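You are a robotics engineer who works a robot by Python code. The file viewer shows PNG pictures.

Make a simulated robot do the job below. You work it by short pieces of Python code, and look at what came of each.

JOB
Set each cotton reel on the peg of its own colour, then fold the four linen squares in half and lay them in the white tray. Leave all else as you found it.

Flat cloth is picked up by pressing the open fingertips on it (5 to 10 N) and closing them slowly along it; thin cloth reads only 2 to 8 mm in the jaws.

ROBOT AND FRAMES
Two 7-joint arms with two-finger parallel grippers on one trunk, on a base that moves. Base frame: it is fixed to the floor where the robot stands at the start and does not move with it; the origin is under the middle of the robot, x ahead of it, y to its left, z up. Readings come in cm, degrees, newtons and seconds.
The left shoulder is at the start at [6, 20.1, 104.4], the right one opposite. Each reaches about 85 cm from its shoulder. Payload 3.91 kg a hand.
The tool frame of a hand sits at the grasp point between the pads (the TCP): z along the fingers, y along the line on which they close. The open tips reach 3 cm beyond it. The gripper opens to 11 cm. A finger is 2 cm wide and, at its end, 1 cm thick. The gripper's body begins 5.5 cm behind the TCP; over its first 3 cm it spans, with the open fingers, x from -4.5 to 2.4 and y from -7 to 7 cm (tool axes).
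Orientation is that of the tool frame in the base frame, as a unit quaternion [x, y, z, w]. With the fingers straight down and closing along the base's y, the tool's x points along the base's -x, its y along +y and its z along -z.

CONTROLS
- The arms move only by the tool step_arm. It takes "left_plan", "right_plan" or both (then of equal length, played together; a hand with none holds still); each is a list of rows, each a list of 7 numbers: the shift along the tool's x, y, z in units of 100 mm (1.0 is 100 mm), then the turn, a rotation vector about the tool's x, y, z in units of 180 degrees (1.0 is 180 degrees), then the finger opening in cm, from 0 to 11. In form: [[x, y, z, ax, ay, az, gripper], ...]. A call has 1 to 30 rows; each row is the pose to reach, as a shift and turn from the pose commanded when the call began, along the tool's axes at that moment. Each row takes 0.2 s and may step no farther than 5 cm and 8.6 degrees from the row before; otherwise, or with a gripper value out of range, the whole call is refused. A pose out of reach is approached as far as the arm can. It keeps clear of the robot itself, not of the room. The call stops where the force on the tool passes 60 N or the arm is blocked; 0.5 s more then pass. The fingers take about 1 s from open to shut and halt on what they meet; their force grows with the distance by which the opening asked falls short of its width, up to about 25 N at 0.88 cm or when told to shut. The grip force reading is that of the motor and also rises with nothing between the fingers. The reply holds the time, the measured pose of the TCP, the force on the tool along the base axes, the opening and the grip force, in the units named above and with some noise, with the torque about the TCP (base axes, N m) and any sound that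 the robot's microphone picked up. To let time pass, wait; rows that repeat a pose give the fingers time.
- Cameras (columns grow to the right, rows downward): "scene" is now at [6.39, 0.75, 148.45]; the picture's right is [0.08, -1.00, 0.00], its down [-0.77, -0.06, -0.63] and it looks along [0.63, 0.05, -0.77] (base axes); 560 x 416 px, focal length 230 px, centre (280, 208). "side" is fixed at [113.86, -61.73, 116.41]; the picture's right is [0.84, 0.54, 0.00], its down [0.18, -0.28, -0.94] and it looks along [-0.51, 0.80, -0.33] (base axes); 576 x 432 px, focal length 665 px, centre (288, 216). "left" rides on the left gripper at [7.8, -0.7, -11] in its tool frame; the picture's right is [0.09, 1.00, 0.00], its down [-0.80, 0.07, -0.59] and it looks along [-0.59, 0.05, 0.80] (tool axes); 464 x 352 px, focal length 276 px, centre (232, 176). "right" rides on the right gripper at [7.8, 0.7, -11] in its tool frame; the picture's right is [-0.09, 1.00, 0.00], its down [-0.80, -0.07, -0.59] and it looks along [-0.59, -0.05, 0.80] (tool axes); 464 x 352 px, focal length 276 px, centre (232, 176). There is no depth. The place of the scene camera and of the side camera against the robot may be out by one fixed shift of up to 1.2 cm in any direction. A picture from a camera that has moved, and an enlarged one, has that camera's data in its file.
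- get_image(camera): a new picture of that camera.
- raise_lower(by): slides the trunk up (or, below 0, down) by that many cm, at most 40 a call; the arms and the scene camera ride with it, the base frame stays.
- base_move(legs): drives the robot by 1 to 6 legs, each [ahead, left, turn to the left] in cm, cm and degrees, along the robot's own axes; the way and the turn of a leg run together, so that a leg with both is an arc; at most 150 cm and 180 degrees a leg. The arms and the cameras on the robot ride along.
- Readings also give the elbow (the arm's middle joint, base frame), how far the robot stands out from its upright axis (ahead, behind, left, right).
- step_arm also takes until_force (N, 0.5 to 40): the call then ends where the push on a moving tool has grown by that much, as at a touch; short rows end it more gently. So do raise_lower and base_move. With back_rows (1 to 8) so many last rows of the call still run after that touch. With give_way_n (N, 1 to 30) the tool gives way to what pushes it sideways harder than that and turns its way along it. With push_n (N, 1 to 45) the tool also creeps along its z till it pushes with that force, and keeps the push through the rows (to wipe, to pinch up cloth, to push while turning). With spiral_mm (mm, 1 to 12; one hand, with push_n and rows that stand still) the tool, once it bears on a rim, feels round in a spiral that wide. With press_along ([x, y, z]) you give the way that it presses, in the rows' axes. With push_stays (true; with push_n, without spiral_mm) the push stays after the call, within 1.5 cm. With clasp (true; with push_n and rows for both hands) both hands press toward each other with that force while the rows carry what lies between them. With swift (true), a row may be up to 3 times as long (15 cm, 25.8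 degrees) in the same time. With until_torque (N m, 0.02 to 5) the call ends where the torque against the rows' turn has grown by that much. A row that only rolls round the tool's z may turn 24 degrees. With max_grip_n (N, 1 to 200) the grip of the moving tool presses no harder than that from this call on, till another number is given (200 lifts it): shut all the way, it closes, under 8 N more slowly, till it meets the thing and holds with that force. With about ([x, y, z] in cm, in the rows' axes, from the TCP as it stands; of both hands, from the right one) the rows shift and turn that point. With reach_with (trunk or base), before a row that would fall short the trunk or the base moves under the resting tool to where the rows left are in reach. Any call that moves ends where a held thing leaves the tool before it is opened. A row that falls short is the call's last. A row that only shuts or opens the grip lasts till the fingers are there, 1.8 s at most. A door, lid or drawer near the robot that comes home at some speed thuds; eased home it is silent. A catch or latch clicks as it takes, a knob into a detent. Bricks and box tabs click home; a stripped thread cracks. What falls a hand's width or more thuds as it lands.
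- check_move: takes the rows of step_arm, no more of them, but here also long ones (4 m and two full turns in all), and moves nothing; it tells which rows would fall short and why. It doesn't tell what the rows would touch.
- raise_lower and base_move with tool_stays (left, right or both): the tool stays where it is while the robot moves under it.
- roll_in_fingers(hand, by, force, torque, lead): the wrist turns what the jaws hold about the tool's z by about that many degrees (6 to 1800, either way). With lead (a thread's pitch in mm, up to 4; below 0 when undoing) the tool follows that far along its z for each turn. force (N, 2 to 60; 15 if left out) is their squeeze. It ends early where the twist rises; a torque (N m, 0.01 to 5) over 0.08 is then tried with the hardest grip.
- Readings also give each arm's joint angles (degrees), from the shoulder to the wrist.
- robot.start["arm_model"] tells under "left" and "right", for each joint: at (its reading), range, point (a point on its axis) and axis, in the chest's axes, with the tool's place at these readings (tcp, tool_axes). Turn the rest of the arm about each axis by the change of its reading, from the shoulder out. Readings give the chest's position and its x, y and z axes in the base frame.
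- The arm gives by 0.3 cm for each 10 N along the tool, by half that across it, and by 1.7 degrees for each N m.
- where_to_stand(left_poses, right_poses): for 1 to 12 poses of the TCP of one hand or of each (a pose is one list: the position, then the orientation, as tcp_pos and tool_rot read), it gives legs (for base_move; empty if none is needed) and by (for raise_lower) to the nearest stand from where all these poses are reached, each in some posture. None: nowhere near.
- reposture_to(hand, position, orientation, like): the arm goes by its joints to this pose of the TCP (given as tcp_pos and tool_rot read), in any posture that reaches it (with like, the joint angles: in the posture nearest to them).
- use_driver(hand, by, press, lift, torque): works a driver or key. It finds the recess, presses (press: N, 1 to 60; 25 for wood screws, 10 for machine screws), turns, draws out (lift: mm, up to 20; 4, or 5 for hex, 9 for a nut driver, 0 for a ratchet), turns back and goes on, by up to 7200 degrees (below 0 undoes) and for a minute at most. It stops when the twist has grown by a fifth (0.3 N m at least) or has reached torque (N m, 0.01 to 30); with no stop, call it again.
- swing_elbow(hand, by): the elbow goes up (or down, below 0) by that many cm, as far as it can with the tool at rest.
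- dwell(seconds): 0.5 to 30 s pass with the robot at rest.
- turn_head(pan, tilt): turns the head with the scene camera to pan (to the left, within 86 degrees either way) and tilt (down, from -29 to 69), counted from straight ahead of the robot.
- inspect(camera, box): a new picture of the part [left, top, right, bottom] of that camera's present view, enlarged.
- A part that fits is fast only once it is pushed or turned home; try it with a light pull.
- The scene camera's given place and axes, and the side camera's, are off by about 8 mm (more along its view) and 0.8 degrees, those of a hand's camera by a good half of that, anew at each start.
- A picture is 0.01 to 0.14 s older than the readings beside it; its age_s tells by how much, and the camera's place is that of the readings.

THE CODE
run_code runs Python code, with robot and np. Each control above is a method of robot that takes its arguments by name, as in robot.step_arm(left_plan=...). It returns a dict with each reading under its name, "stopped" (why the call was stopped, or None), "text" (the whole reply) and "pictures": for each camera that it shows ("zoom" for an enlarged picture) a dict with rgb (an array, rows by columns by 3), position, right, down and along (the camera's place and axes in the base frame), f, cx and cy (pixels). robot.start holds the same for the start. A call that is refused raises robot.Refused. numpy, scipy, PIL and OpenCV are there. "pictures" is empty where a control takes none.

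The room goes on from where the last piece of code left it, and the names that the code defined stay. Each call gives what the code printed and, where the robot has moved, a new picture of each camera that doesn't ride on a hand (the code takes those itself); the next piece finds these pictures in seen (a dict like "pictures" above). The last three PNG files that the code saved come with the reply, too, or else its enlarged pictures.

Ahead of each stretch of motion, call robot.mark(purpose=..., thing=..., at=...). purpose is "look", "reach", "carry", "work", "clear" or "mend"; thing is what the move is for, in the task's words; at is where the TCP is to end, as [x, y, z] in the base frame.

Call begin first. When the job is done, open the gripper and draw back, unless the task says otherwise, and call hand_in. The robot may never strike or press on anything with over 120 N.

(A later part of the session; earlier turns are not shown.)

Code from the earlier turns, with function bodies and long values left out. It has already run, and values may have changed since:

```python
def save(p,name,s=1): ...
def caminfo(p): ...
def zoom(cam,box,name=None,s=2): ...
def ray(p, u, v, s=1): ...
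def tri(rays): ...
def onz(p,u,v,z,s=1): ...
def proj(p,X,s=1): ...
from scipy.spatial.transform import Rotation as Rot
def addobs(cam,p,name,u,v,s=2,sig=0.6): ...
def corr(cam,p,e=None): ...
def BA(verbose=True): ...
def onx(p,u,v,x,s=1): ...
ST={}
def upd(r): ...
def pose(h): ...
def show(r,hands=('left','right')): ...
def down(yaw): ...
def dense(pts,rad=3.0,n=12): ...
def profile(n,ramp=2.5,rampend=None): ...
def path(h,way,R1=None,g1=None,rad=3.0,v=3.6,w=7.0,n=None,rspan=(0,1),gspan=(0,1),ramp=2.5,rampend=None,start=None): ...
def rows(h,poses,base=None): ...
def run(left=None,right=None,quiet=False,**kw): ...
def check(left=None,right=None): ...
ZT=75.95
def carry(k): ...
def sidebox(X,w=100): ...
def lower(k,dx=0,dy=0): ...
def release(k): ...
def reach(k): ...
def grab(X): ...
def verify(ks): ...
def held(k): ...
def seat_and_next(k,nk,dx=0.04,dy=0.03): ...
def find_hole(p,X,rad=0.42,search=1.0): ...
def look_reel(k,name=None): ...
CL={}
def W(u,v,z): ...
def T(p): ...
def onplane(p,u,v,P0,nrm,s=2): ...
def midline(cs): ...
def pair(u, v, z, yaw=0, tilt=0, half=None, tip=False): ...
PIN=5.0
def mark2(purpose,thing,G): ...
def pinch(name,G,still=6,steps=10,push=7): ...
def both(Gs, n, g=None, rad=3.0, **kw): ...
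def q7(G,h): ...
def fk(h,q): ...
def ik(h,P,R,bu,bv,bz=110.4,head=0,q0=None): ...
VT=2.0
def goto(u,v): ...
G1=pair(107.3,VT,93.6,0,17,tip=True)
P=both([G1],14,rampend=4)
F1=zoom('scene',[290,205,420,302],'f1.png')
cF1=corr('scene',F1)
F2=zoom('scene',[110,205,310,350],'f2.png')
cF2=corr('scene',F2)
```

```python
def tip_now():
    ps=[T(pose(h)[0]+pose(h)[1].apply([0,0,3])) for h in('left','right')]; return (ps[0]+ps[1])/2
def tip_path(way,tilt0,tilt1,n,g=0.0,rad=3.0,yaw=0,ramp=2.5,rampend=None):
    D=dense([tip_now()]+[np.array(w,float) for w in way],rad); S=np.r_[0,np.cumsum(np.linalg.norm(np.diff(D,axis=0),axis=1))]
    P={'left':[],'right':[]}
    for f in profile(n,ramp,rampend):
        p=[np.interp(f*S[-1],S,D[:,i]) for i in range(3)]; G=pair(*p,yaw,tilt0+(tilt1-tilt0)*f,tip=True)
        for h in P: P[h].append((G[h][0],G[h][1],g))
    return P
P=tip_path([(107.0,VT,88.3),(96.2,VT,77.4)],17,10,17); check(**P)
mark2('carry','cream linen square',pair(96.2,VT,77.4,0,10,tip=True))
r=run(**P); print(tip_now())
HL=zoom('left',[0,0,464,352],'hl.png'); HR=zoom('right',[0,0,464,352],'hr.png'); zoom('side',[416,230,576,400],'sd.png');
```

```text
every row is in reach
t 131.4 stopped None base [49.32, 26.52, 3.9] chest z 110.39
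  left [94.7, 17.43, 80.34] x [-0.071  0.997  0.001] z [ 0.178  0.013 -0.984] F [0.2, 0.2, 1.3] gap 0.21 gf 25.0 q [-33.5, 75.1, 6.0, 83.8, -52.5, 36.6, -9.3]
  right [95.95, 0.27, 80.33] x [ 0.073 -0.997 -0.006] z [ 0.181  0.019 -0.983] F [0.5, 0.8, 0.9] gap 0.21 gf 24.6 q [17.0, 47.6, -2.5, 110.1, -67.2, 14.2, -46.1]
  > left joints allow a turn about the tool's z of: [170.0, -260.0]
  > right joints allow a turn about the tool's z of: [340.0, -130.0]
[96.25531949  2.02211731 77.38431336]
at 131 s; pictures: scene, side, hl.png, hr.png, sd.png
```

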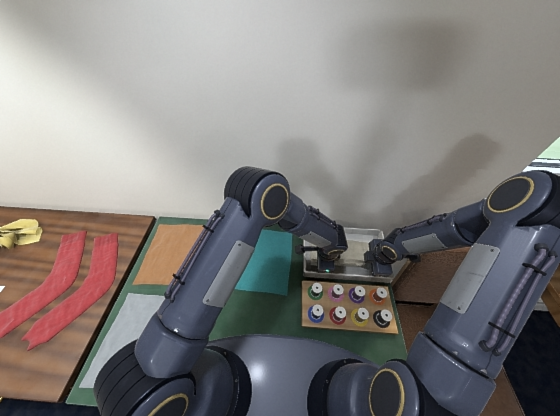

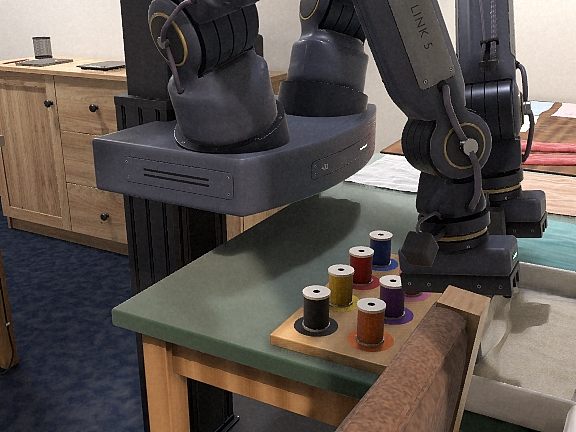

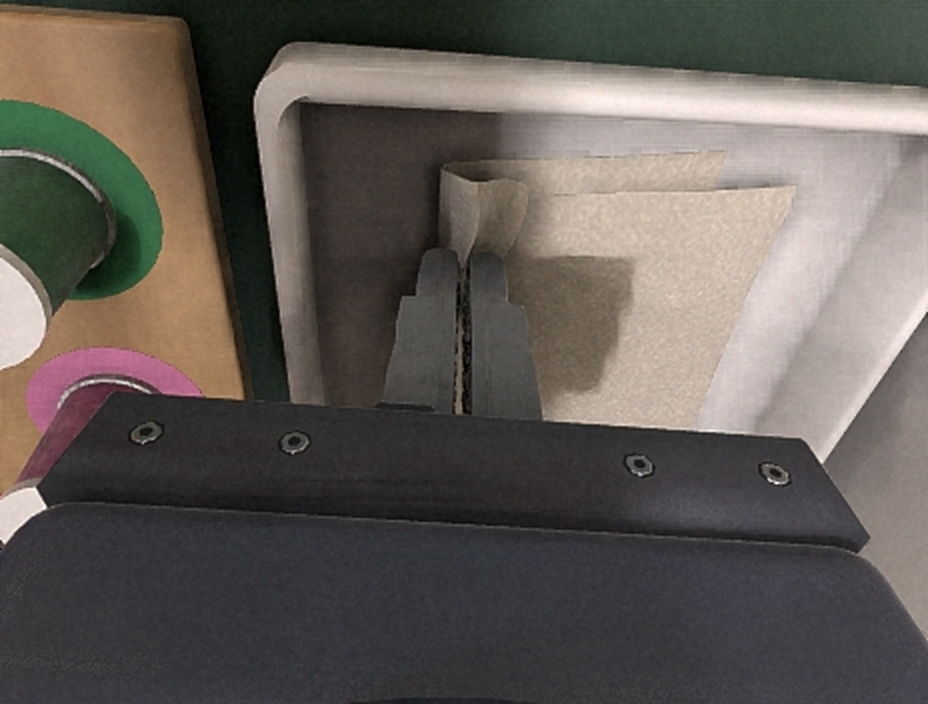

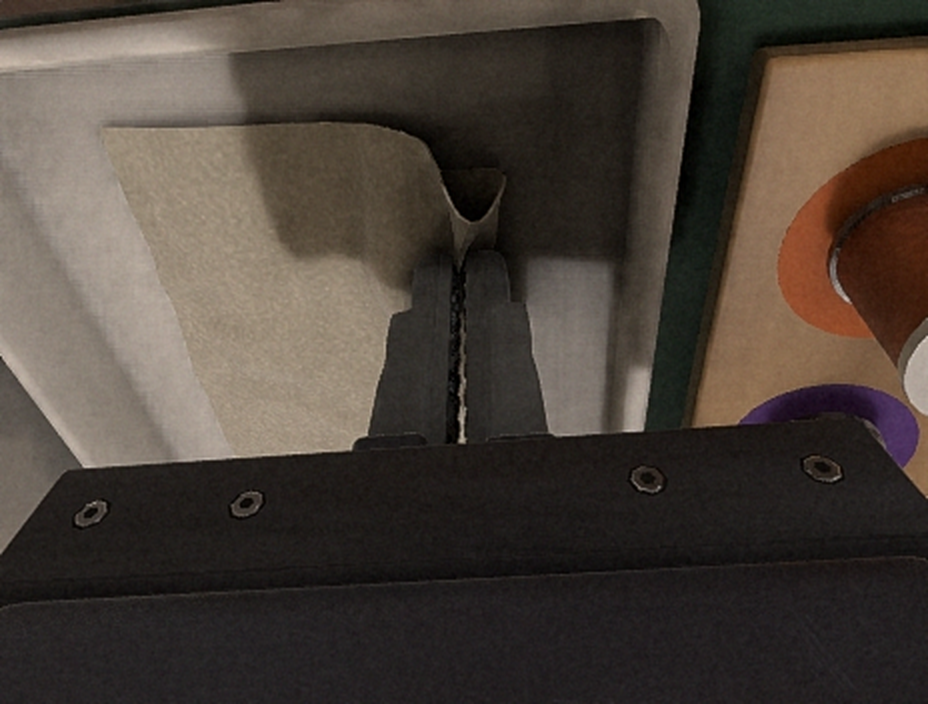

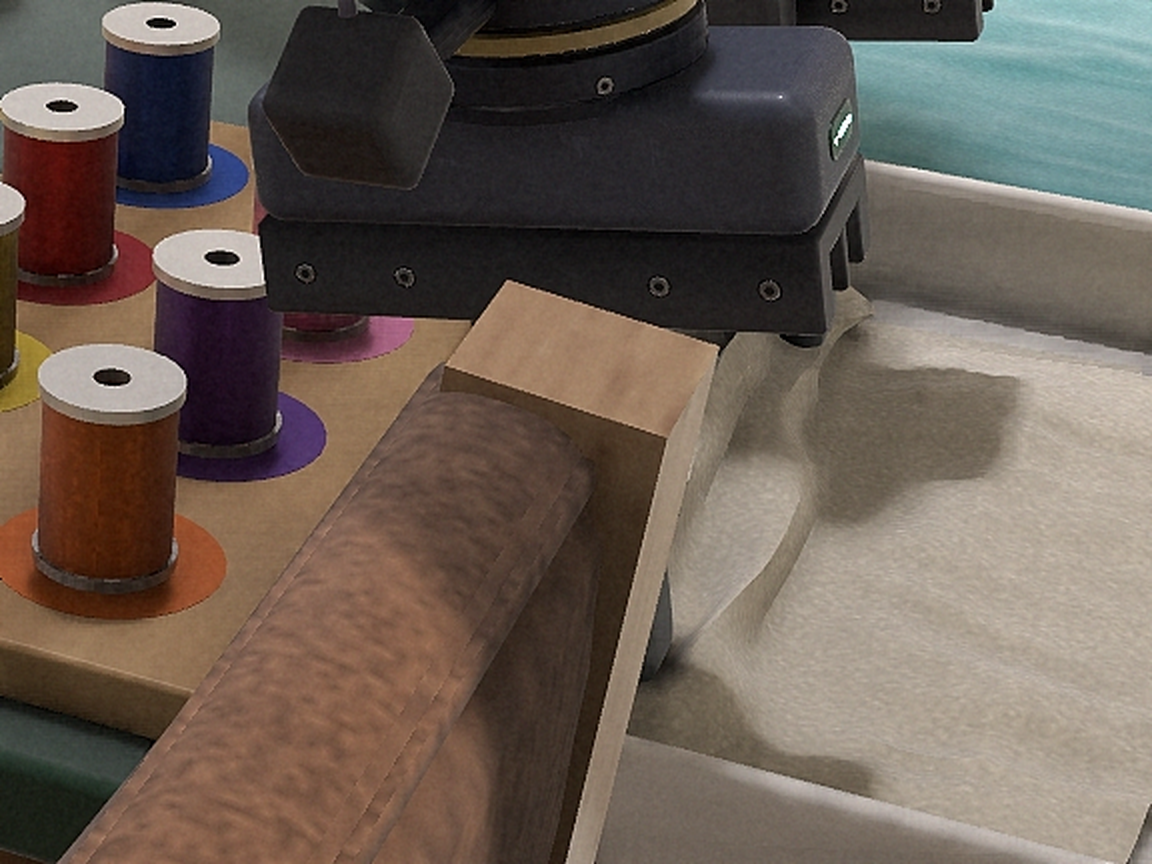

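```python
def let_go(name,tilt=10,g=3.0):
    t=tip_now(); mark2('clear',name+' linen square',pair(t[0]-1,t[1],85,0,tilt,tip=True))
    P=tip_path([(t[0]-0.6,t[1],t[2]+2.5),(t[0]-1.0,t[1],85.5)],tilt,tilt-2,6,g=g,ramp=2,rampend=1.5)
    for h in P: P[h]=[(*pose(h),g)]+P[h]
    return run(**P)
r=let_go('cream')
HL=zoom('left',[0,0,464,352],'hl.png'); HR=zoom('right',[0,0,464,352],'hr.png'); zoom('side',[416,230,576,400],'sd.png');
```

```text
t 133.8 stopped None base [49.32, 26.52, 3.9] chest z 110.39
  left [93.9, 17.37, 88.44] x [-0.071  0.997  0.002] z [ 0.134  0.012 -0.991] F [-0.2, 0.3, 0.1] gap 3.02 gf 0.0 q [-32.3, 65.1, 12.0, 86.2, -46.3, 46.3, -15.4]
  right [95.08, 0.23, 88.46] x [ 0.071 -0.997  0.003] z [ 0.137  0.006 -0.991] F [0.4, 0.1, 0.1] gap 3.02 gf 0.1 q [23.0, 34.8, 10.8, 112.8, -53.0, 29.7, -60.3]
  > left joints allow a turn about the tool's z of: [170.0, -260.0]
  > right joints allow a turn about the tool's z of: [330.0, -120.0]
at 134 s; pictures: scene, side, hl.png, hr.png, sd.png
```

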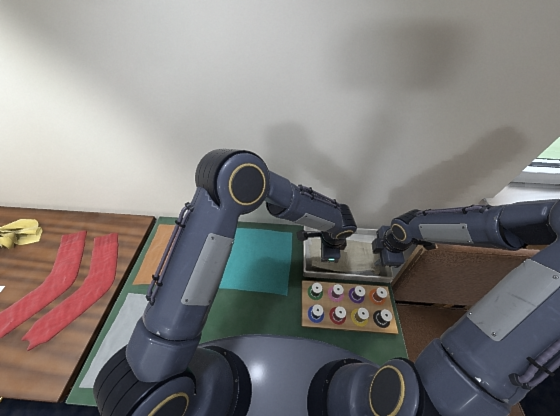

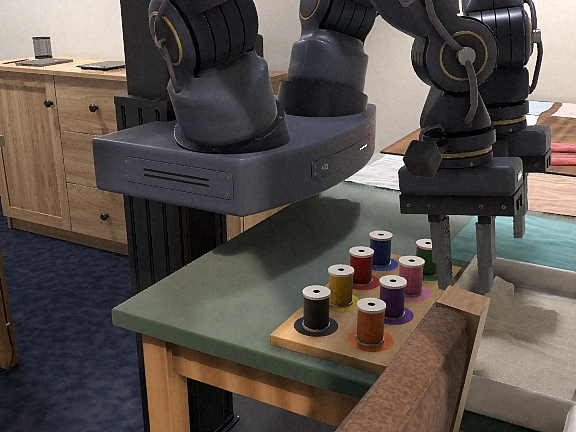

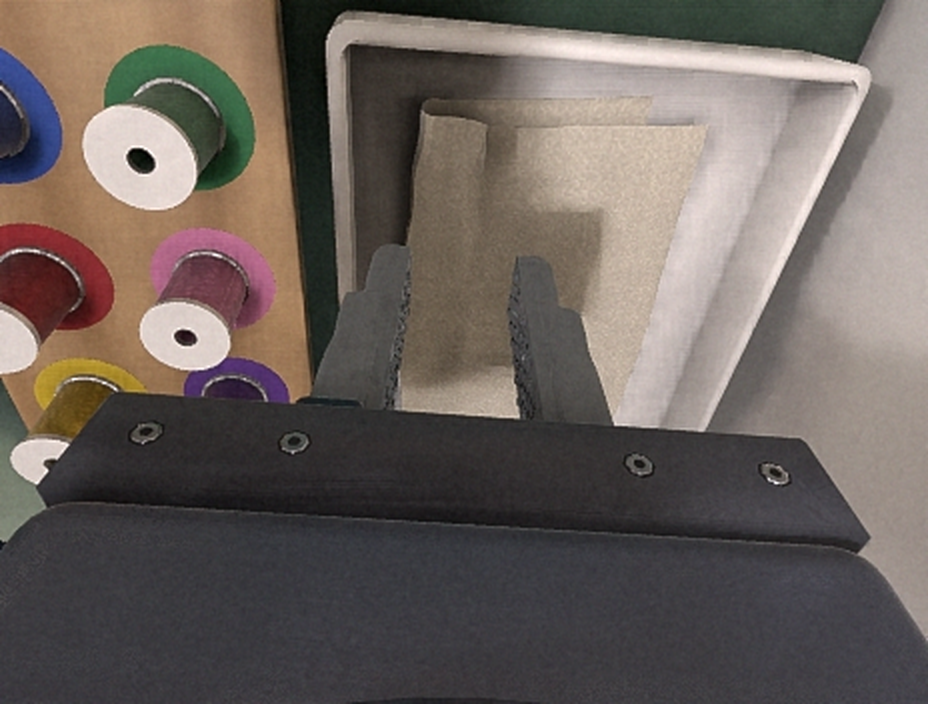

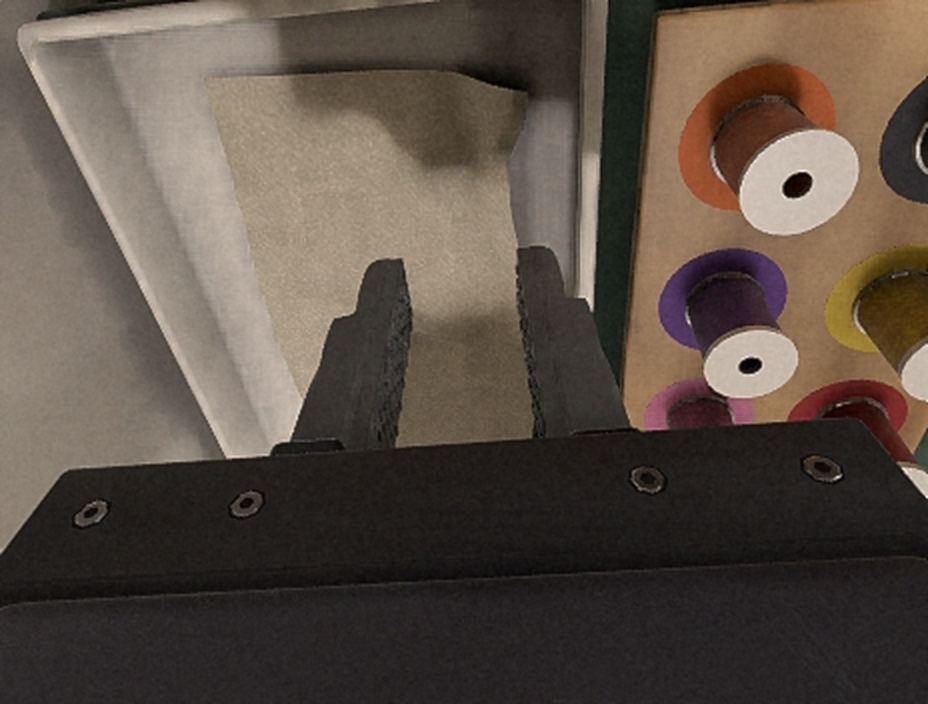

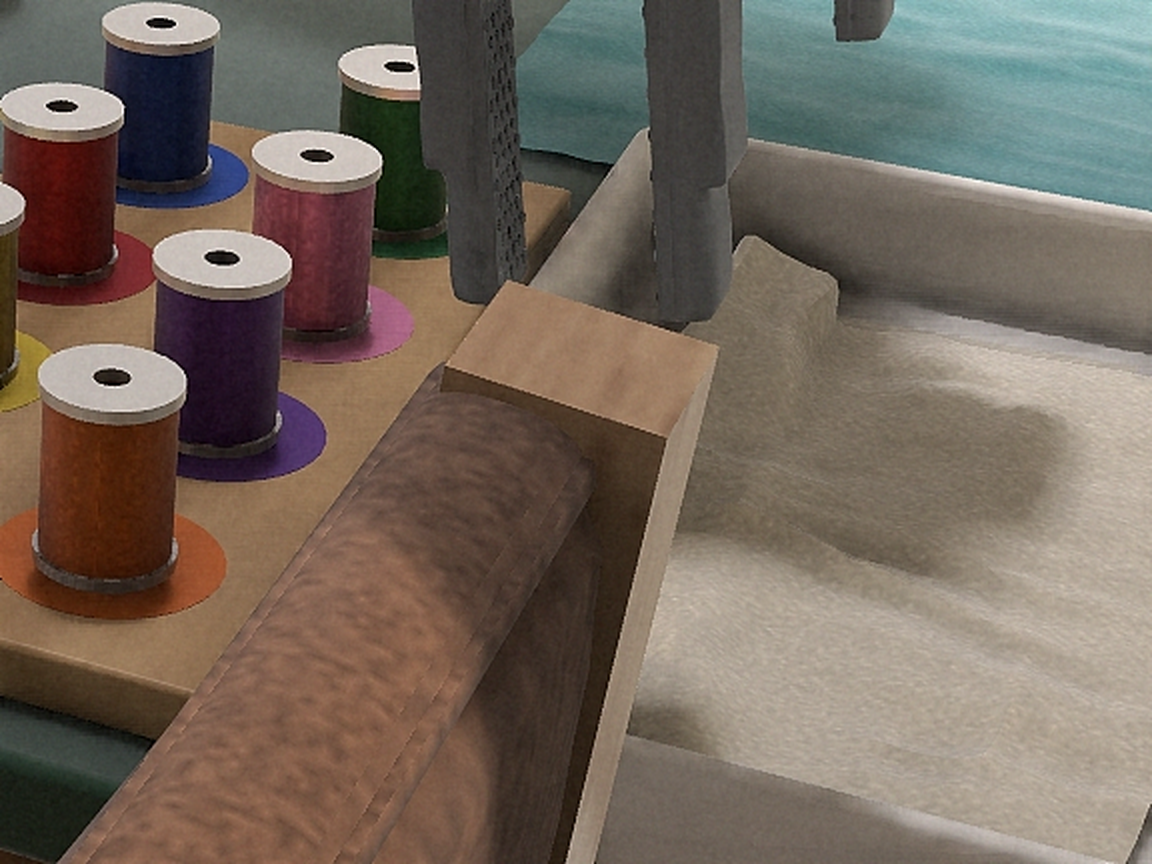

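```python
HL2=zoom('left',[190,20,400,179],'hl.png'); HR2=zoom('right',[80,10,290,169],'hr.png'); SC=zoom('scene',[296,215,404,295],'sc.png')
cHL=corr('left',HL); cHR=corr('right',HR); SDt=zoom('side',[416,230,576,400]); cSD=corr('side',SDt)
for z in (76.4,76.8):
    print(z,'bottom-left',T(onz(cHL,652,97,z,2)).round(1),'top-left',T(onz(cHL,707,126,z,2)).round(1),'top-right',T(onz(cHR,207,77,z+.2,2)).round(1))
X,e=tri([ray(cSD,750,235,2),ray(cHL,421,112,2)]); print('loop left',T(X).round(1),e)
X,e=tri([ray(cSD,836,283,2),ray(cHL,487,124,2)]); print('loop left2',T(X).round(1),e)
print('bottom fold left',T(onz(cHL,440,100,76.5,2)).round(1),'right loop',T(onz(cHR,527,92,78,2)).round(1))
print('rim',T(onz(cHL,335,35,79.9,2)).round(1),T(onz(cHL,863,72,79.9,2)).round(1))
```

```text
76.4 bottom-left [104.3  14.7  76.4] top-left [107.2  13.7  76.4] top-right [106.4 -11.1  76.6]
76.8 bottom-left [104.1  14.7  76.8] top-left [106.9  13.8  76.8] top-right [106.2 -11.2  77. ]
loop left [94.6 13.9 78.3] [0.04, 0.04]
loop left2 [97.  13.5 77.7] [0.12, 0.12]
bottom fold left [95.4 14.  76.5] right loop [ 93.7 -10.   78. ]
rim [91.6 16.4 79.9] [110.4  16.6  79.9]
at 134 s; pictures: hl.png, hr.png, sc.png
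```

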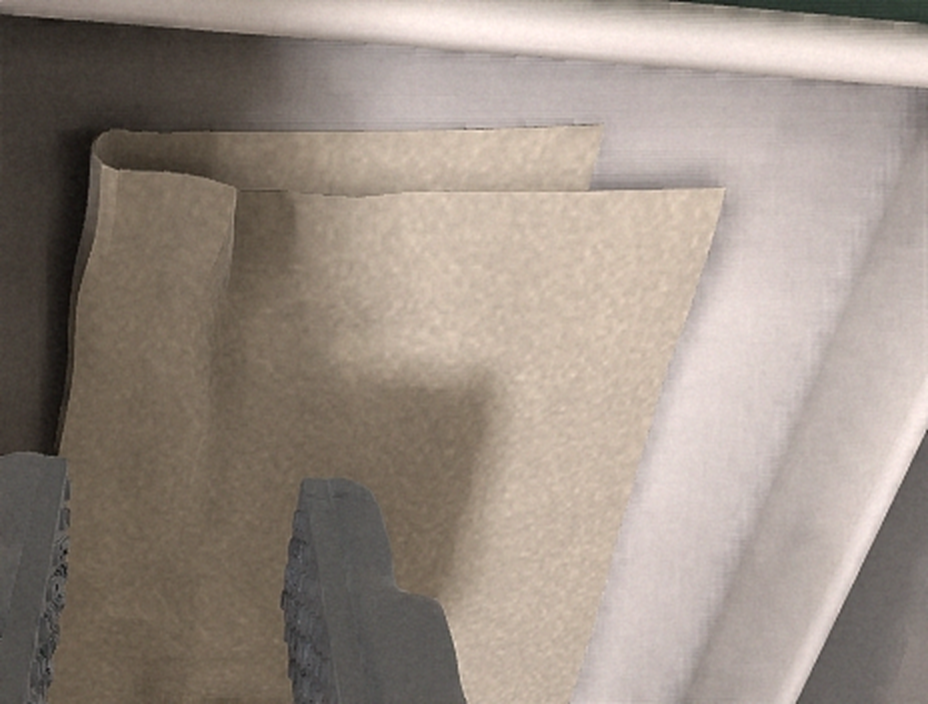

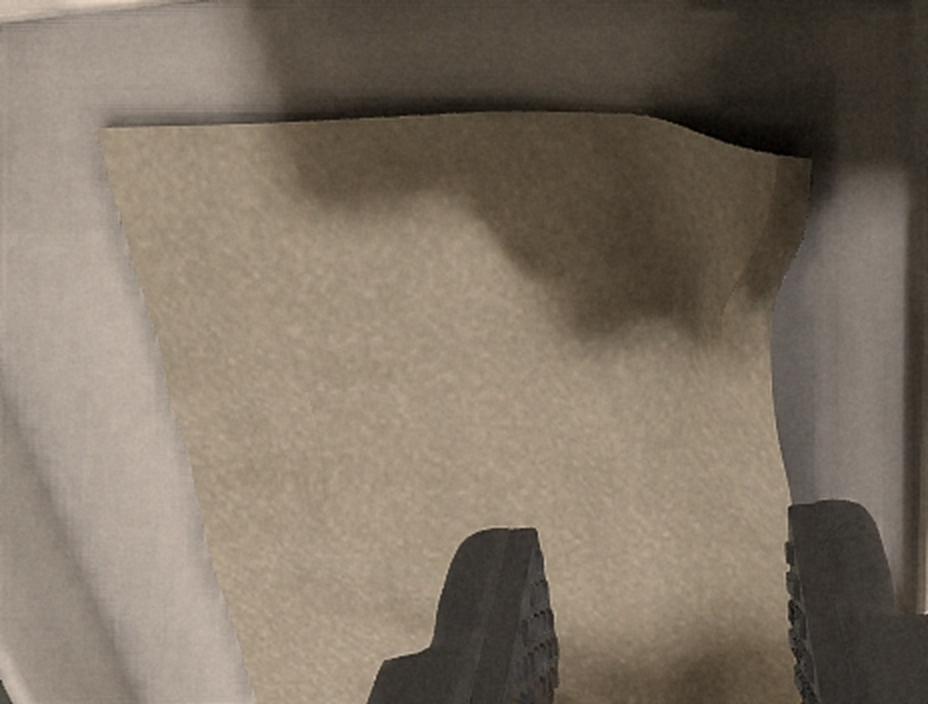

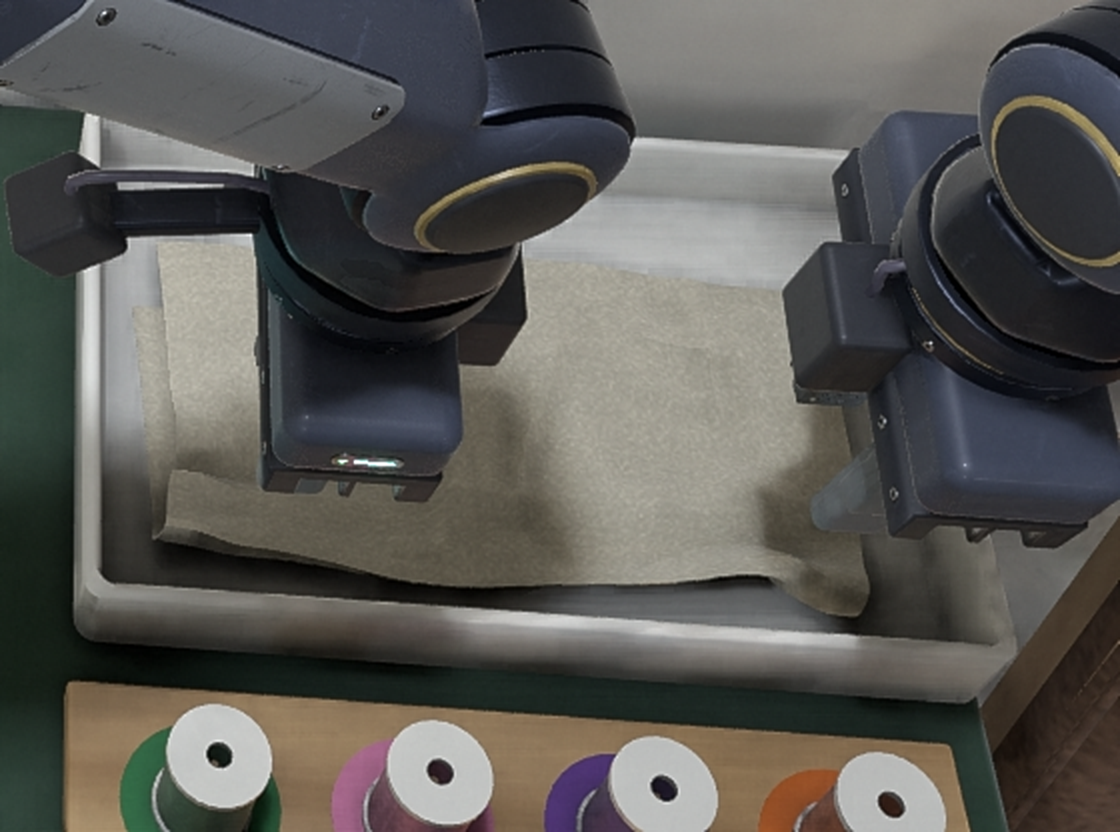

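```python
G=pair(100.6,2.0,77.2,0,0,tip=True)
mark2('mend','cream linen square',pair(98.3,2.6,76.8,0,0,tip=True))
P=tip_path([(100.3,2.0,81.5),(100.6,2.0,77.2)],8,0,7,g=0.0); check(**P)
r=run(**P)
P={}
for h,du in(('left',-2.6),('right',-1.9)):
    p,R=G[h]; d=W(du,0.7,0)
    P[h]=[(p,R,0.0)]*4+[(p+d*f,R,0.0) for f in profile(7,2)]
r=run(**P,push_n=2); print(tip_now())
HL=zoom('left',[0,0,464,352],'hl.png'); HR=zoom('right',[0,0,464,352],'hr.png'); zoom('side',[416,230,576,400],'sd.png');
```

```text
every row is in reach
t 135.6 stopped None base [49.32, 26.52, 3.9] chest z 110.37
  left [99.54, 17.75, 80.18] x [-0.072  0.997  0.002] z [-0.004  0.001 -1.   ] F [-0.3, 0.4, 0.3] gap 0.0 gf 19.7 q [-23.7, 81.3, 14.8, 65.1, -42.3, 52.6, -30.7]
  right [100.83, 0.59, 80.09] x [ 0.069 -0.998 -0.003] z [-0.003  0.003 -1.   ] F [0.3, 0.4, 0.3] gap 0.0 gf 18.9 q [24.0, 54.9, 12.6, 91.4, -50.1, 39.6, -66.5]
  > left joints allow a turn about the tool's z of: [150.0, -250.0]
  > right joints allow a turn about the tool's z of: [320.0, -110.0]
t 138.3 stopped None base [49.32, 26.52, 3.9] chest z 110.37
  left [96.95, 18.3, 79.75] x [-0.072  0.997 -0.004] z [ 0.002 -0.004 -1.   ] F [0.1, 0.2, 0.6] gap 0.0 gf 19.1 q [-24.5, 78.9, 13.3, 72.8, -43.4, 47.8, -26.5]
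  right [98.88, 1.22, 79.7] x [ 0.069 -0.998  0.004] z [-0.001 -0.004 -1.   ] F [1.0, 0.1, 2.5] gap 0.0 gf 18.9 q [22.6, 53.8, 10.5, 96.0, -52.1, 36.3, -62.6]
  > left joints allow a turn about the tool's z of: [150.0, -250.0]
  > right joints allow a turn about the tool's z of: [320.0, -120.0]
[98.36176872  2.7216303  76.72503001]
at 138 s; pictures: scene, side, hl.png, hr.png, sd.png
```

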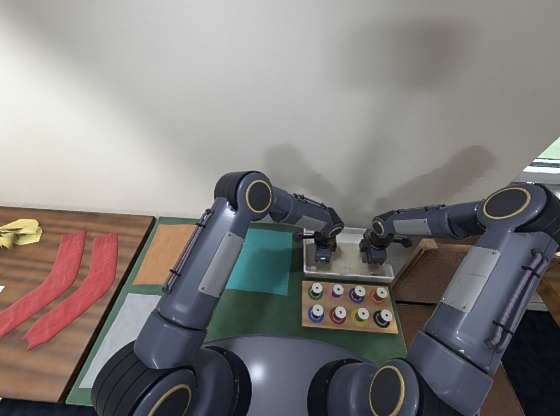

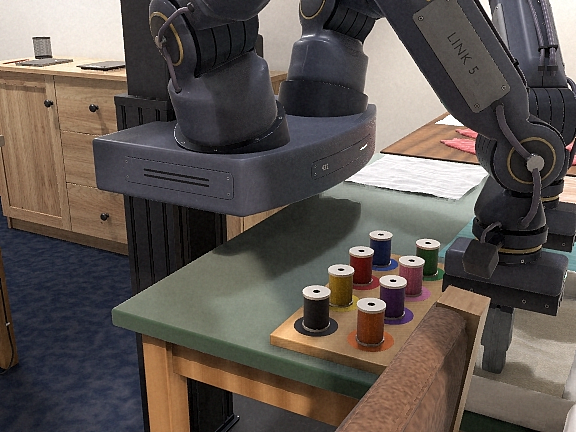

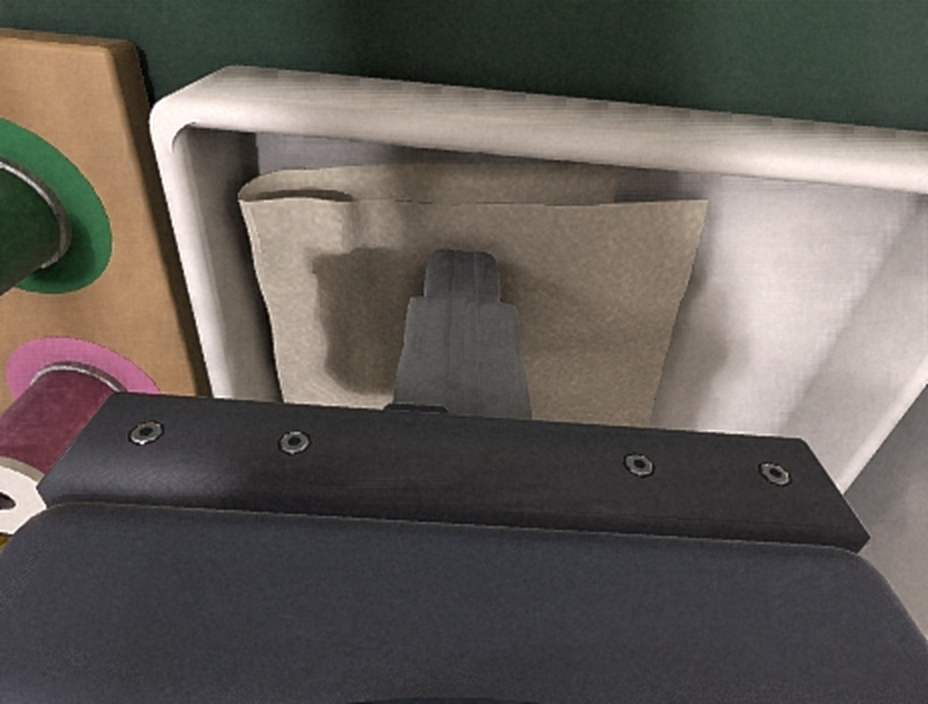

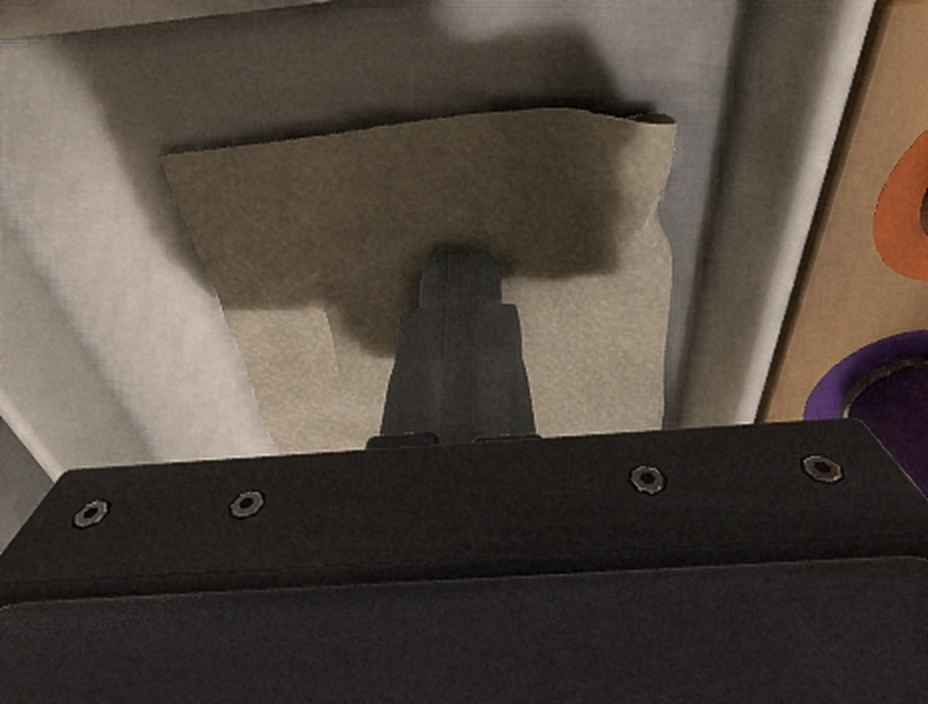

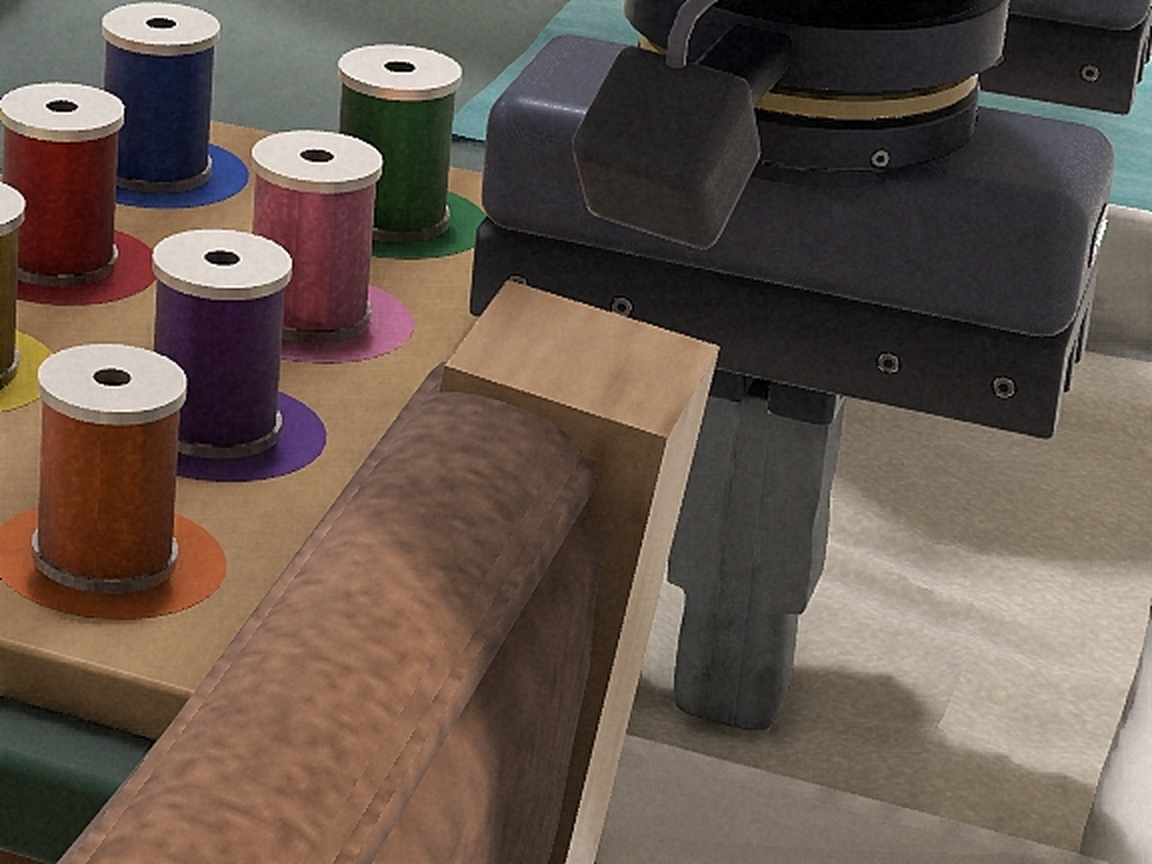

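```python
cHL=corr('left',HL); cHR=corr('right',HR)
z=76.65
print('bottom-left',T(onz(cHL,617,165,z-.1,2)).round(1),'top-left',T(onz(cHL,708,200,z,2)).round(1),'top-right',T(onz(cHR,162,156,z,2)).round(1),'fold l',T(onz(cHL,240,200,77.2,2)).round(1),'fold r',T(onz(cHR,677,123,77.2,2)).round(1))
zoom('left',[100,40,380,170],'hl.png'); zoom('right',[60,30,360,200],'hr.png');
```

```text
bottom-left [102.   15.3  76.6] top-left [104.8  14.7  76.6] top-right [105.8 -10.2  76.6] fold l [92.  13.7 77.2] fold r [93.3 -9.9 77.2]
at 138 s; pictures: hl.png, hr.png
```

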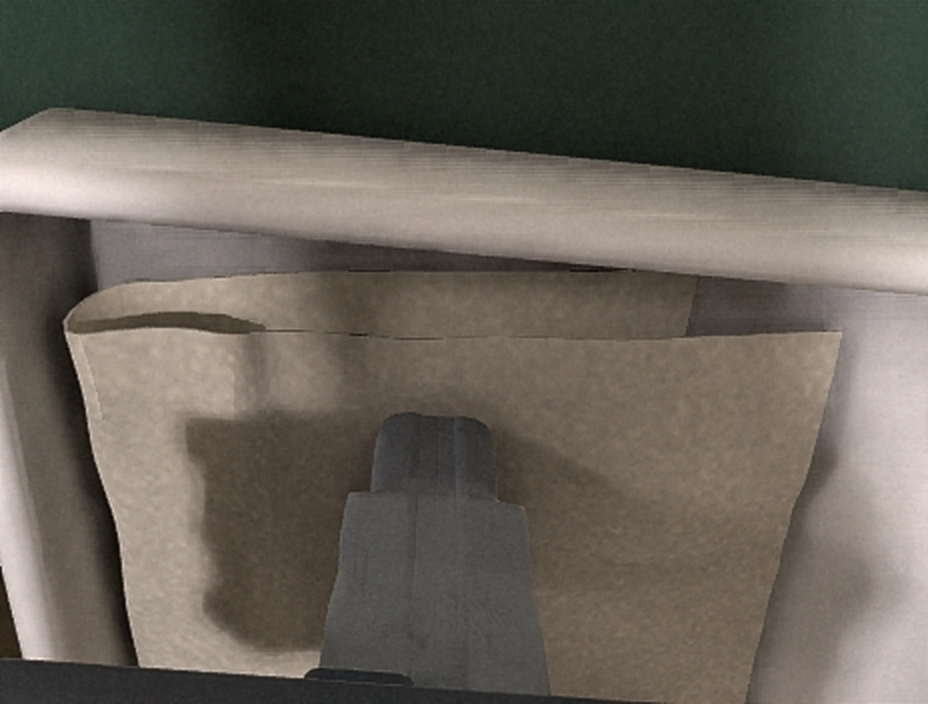

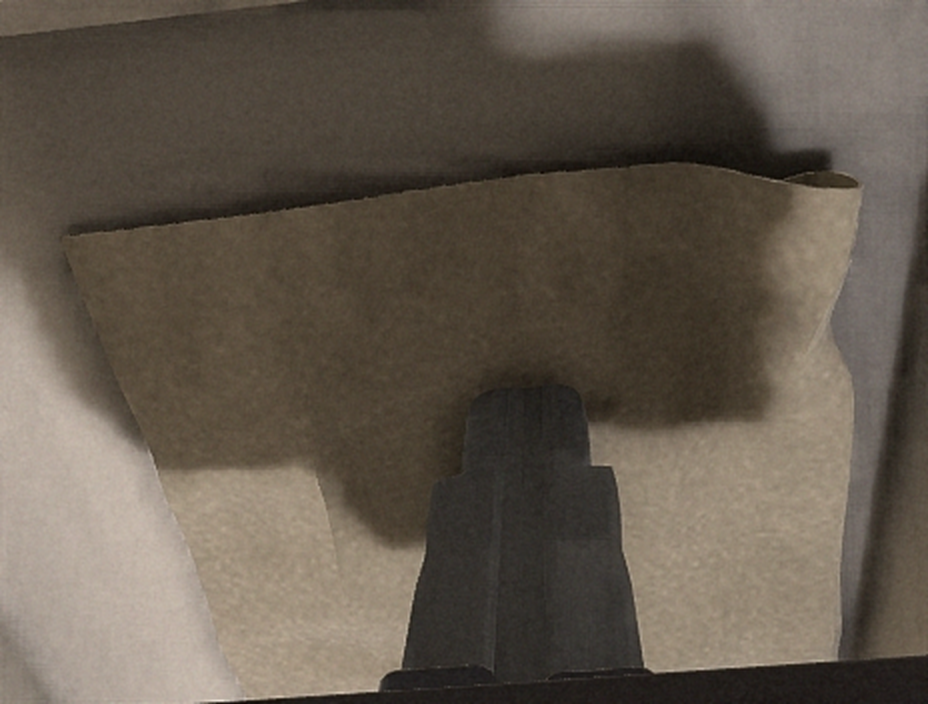

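```python
cF2=corr('scene',F2)
CT={'teal':[(586,476),(995,517),(1023,165),(681,137)],'orange':[(127,455),(536,468),None,(274,119)]}
teal=[T(onz(cF2,*c,ZT+.25,2))[:2] for c in CT['teal']]; print(np.round(teal,1))
cc,yaw=midline(teal); cc=cc+[0.5,0]; print(cc,yaw)
t=tip_now(); G=pair(*cc,80.0,yaw)
P={}
for h in('left','right'):
    p0,_=pose(h); P[h]=path(h,[p0+[0,0,7.5],G[h][0]+[0,0,7.0],G[h][0]],G[h][1],PIN,n=15,rad=3.5,gspan=(0.12,0.6))
check(**P); mark2('reach','teal linen square',pair(*cc,79.2,yaw))
r=run(**P)
HL=zoom('left',[0,0,464,352],'hl.png'); HR=zoom('right',[0,0,464,352],'hr.png'); SC=zoom('scene',[200,205,410,310],'sc.png')
```

```text
[[ 84.6  46.9]
 [ 84.1  22. ]
 [109.2  21.3]
 [109.6  46.3]]
[97.39705816 34.09355674] -1.069455429180811
every row is in reach
t 142.5 stopped None base [49.32, 26.52, 3.9] chest z 110.34
  left [94.36, 49.5, 80.0] x [-0.057  0.998 -0.   ] z [ 0.006  0.    -1.   ] F [-0.3, 0.3, 0.2] gap 5.01 gf 0.0 q [9.1, 55.3, 6.3, 101.2, -52.4, 32.3, -49.3]
  right [95.09, 32.31, 79.96] x [ 0.061 -0.998  0.   ] z [ 0.006  0.    -1.   ] F [0.0, 0.0, 0.4] gap 5.01 gf 0.1 q [-16.0, 70.3, 11.9, 87.9, -49.6, 41.1, -25.5]
  > left joints allow a turn about the tool's z of: [130.0, -310.0]
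  > right joints allow a turn about the tool's z of: [270.0, -160.0]
at 143 s; pictures: scene, side, hl.png, hr.png, sc.png
```

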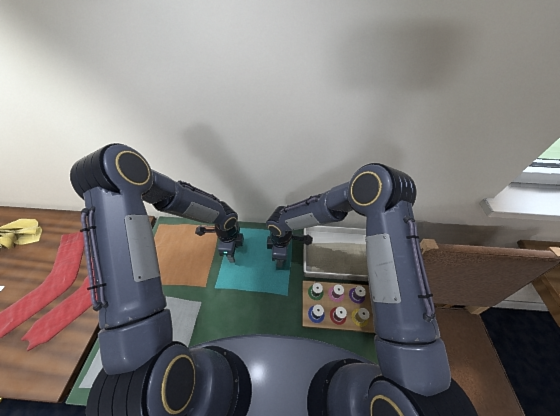

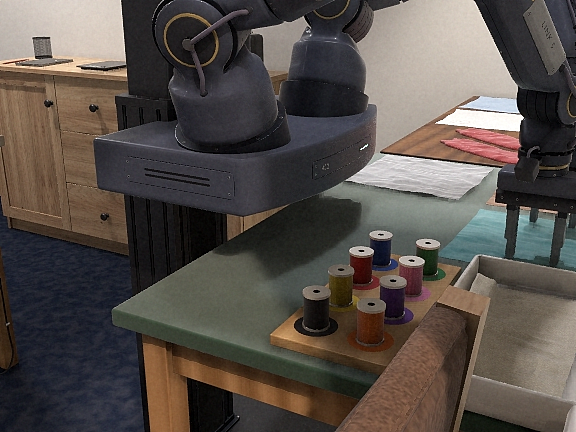

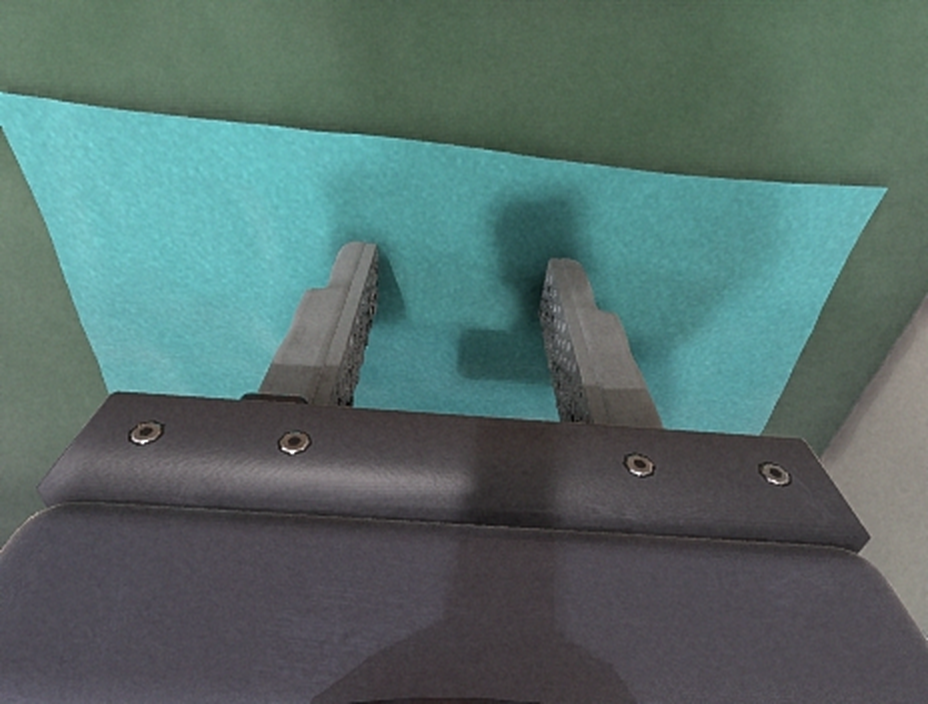

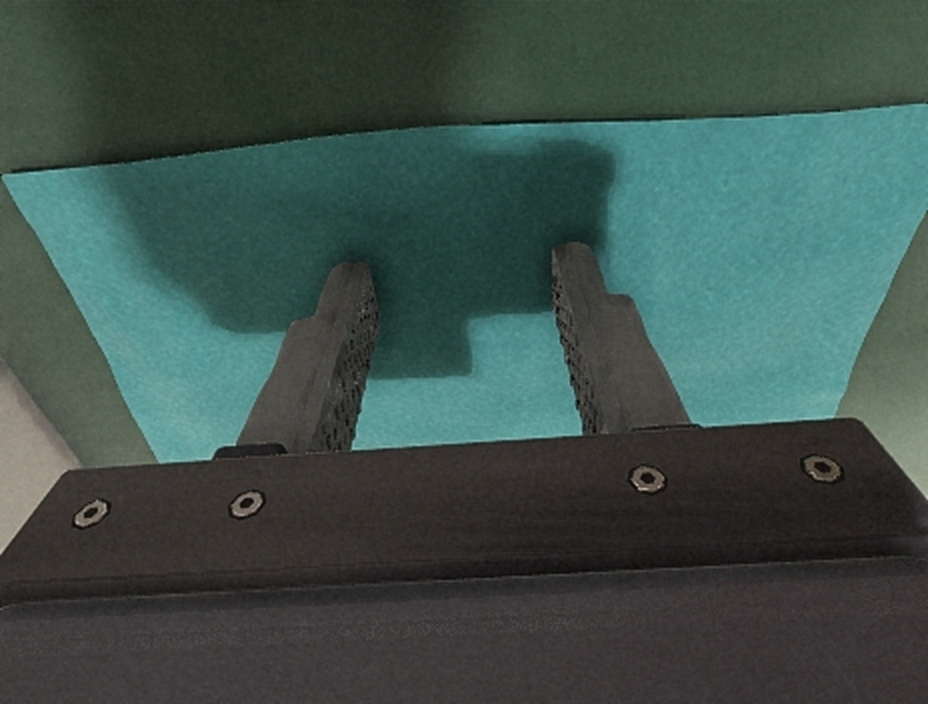

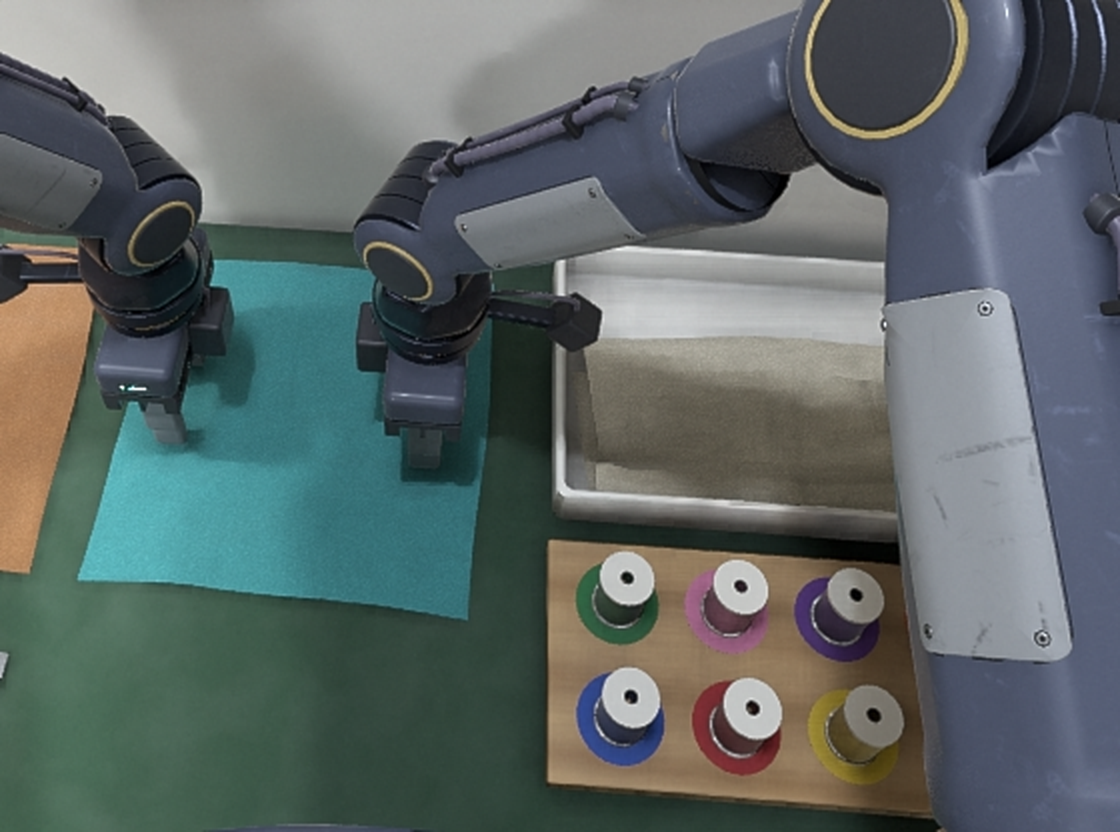

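```python
cHL=corr('left',HL); cHR=corr('right',HR)
print('far-left',T(onz(cHL,887,188,ZT+.2,2)).round(2),'far-right',T(onz(cHR,2,175,ZT+.2,2)).round(2))
def torq(r): 
    for h in('left','right'): print(h,'torque',T(np.array(r[h+'_ft_torque'])).round(2),'F',T(np.array(r[h+'_ft_force'])).round(1),'tcp',T(pose(h)[0]).round(2),'z',T(pose(h)[1].apply([0,0,1])).round(4))
torq(r)
G=pair(*cc,79.35,yaw)
r=run(**{h:[(*G[h],PIN)]*5 for h in G},push_n=7); torq(r)
```

```text
far-left [109.85  46.34  76.15] far-right [109.23  21.32  76.15]
left torque [-0.04 -0.03  0.  ] F [-0.3  0.3  0.2] tcp [97.66 42.63 80.  ] z [ 0.0057 -0.0002 -1.    ]
right torque [-0.01  0.   -0.01] F [0.  0.  0.4] tcp [97.16 25.43 79.96] z [ 0.0057 -0.0002 -1.    ]
t 143.7 stopped None base [49.31, 26.52, 3.9] chest z 110.36
  left [94.21, 49.54, 79.14] x [-0.048  0.999 -0.001] z [-0.001 -0.001 -1.   ] F [-1.6, 0.6, 8.2] gap 4.98 gf 0.2 q [9.4, 56.7, 5.9, 100.5, -52.8, 31.8, -49.7]
  right [95.18, 32.39, 79.11] x [ 0.051 -0.999  0.001] z [-0.001 -0.001 -1.   ] F [-0.8, -1.7, 8.7] gap 4.99 gf 0.0 q [-15.8, 71.9, 11.7, 86.5, -49.4, 41.1, -25.6]
  > left joints allow a turn about the tool's z of: [130.0, -310.0]
  > right joints allow a turn about the tool's z of: [270.0, -160.0]
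left torque [-0.06 -0.15  0.01] F [-1.6  0.7  8.2] tcp [97.51 42.68 79.14] z [-0.0015 -0.0013 -1.    ]
right torque [-0.08  0.02 -0.03] F [-0.9 -1.6  8.7] tcp [97.25 25.5  79.11] z [-0.0015 -0.0013 -1.    ]
at 144 s; pictures: scene, side
```

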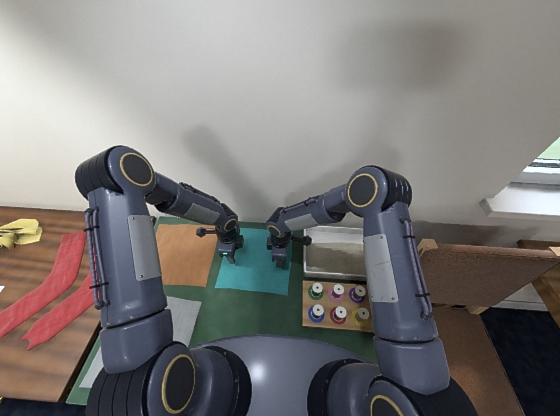

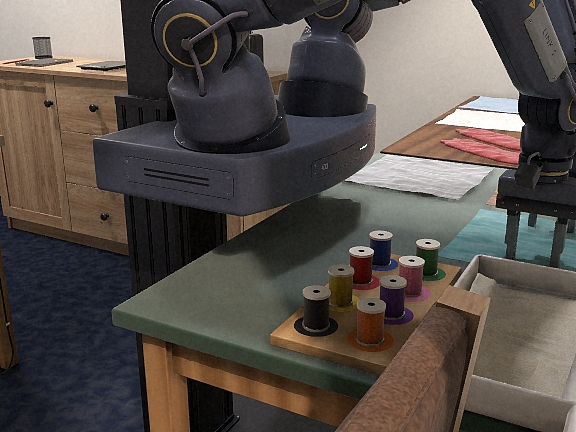

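```python
def close_on(tilts=(0,0),seq=(4.3,3.6,2.9,2.2,1.5,0.0),push=8):
    P={}
    for h,t in zip(('left','right'),tilts):
        p,R=pose(h); d=Rot.from_rotvec(W(0,-np.radians(t),0)); R2=d*R; p2=p+R.apply([0,0,3])-R2.apply([0,0,3])
        P[h]=([(p2,R2,PIN)] if any(tilts) else [])+[(p2,R2,g) for g in seq]
    r=run(**P,push_n=push); torq(r); return r
r=close_on((0.25,0))
HL=zoom('left',[0,0,464,352],'hl.png'); HR=zoom('right',[0,0,464,352],'hr.png'); SC=zoom('scene',[200,205,310,310],'sc.png')
```

```text
t 151.5 stopped None base [49.32, 26.52, 3.9] chest z 110.35
  left [94.36, 49.51, 79.14] x [-0.048  0.999  0.003] z [ 0.003  0.003 -1.   ] F [1.0, 0.9, 8.0] gap 0.73 gf 3.6 q [8.9, 56.7, 5.5, 100.6, -53.1, 31.6, -49.1]
  right [95.29, 32.44, 79.12] x [ 0.048 -0.999 -0.001] z [ 0.004  0.002 -1.   ] F [2.6, -0.5, 8.1] gap 0.57 gf 3.8 q [-15.9, 71.7, 11.4, 86.8, -49.5, 40.5, -25.2]
  > left joints allow a turn about the tool's z of: [130.0, -310.0]
  > right joints allow a turn about the tool's z of: [270.0, -160.0]
left torque [-0.02 -0.03  0.  ] F [1.1 0.8 8. ] tcp [97.66 42.64 79.14] z [ 0.003   0.0027 -1.    ]
right torque [-0.09 -0.06  0.  ] F [ 2.6 -0.7  8.1] tcp [97.37 25.54 79.12] z [ 0.0043  0.0012 -1.    ]
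at 152 s; pictures: scene, side, hl.png, hr.png, sc.png
```

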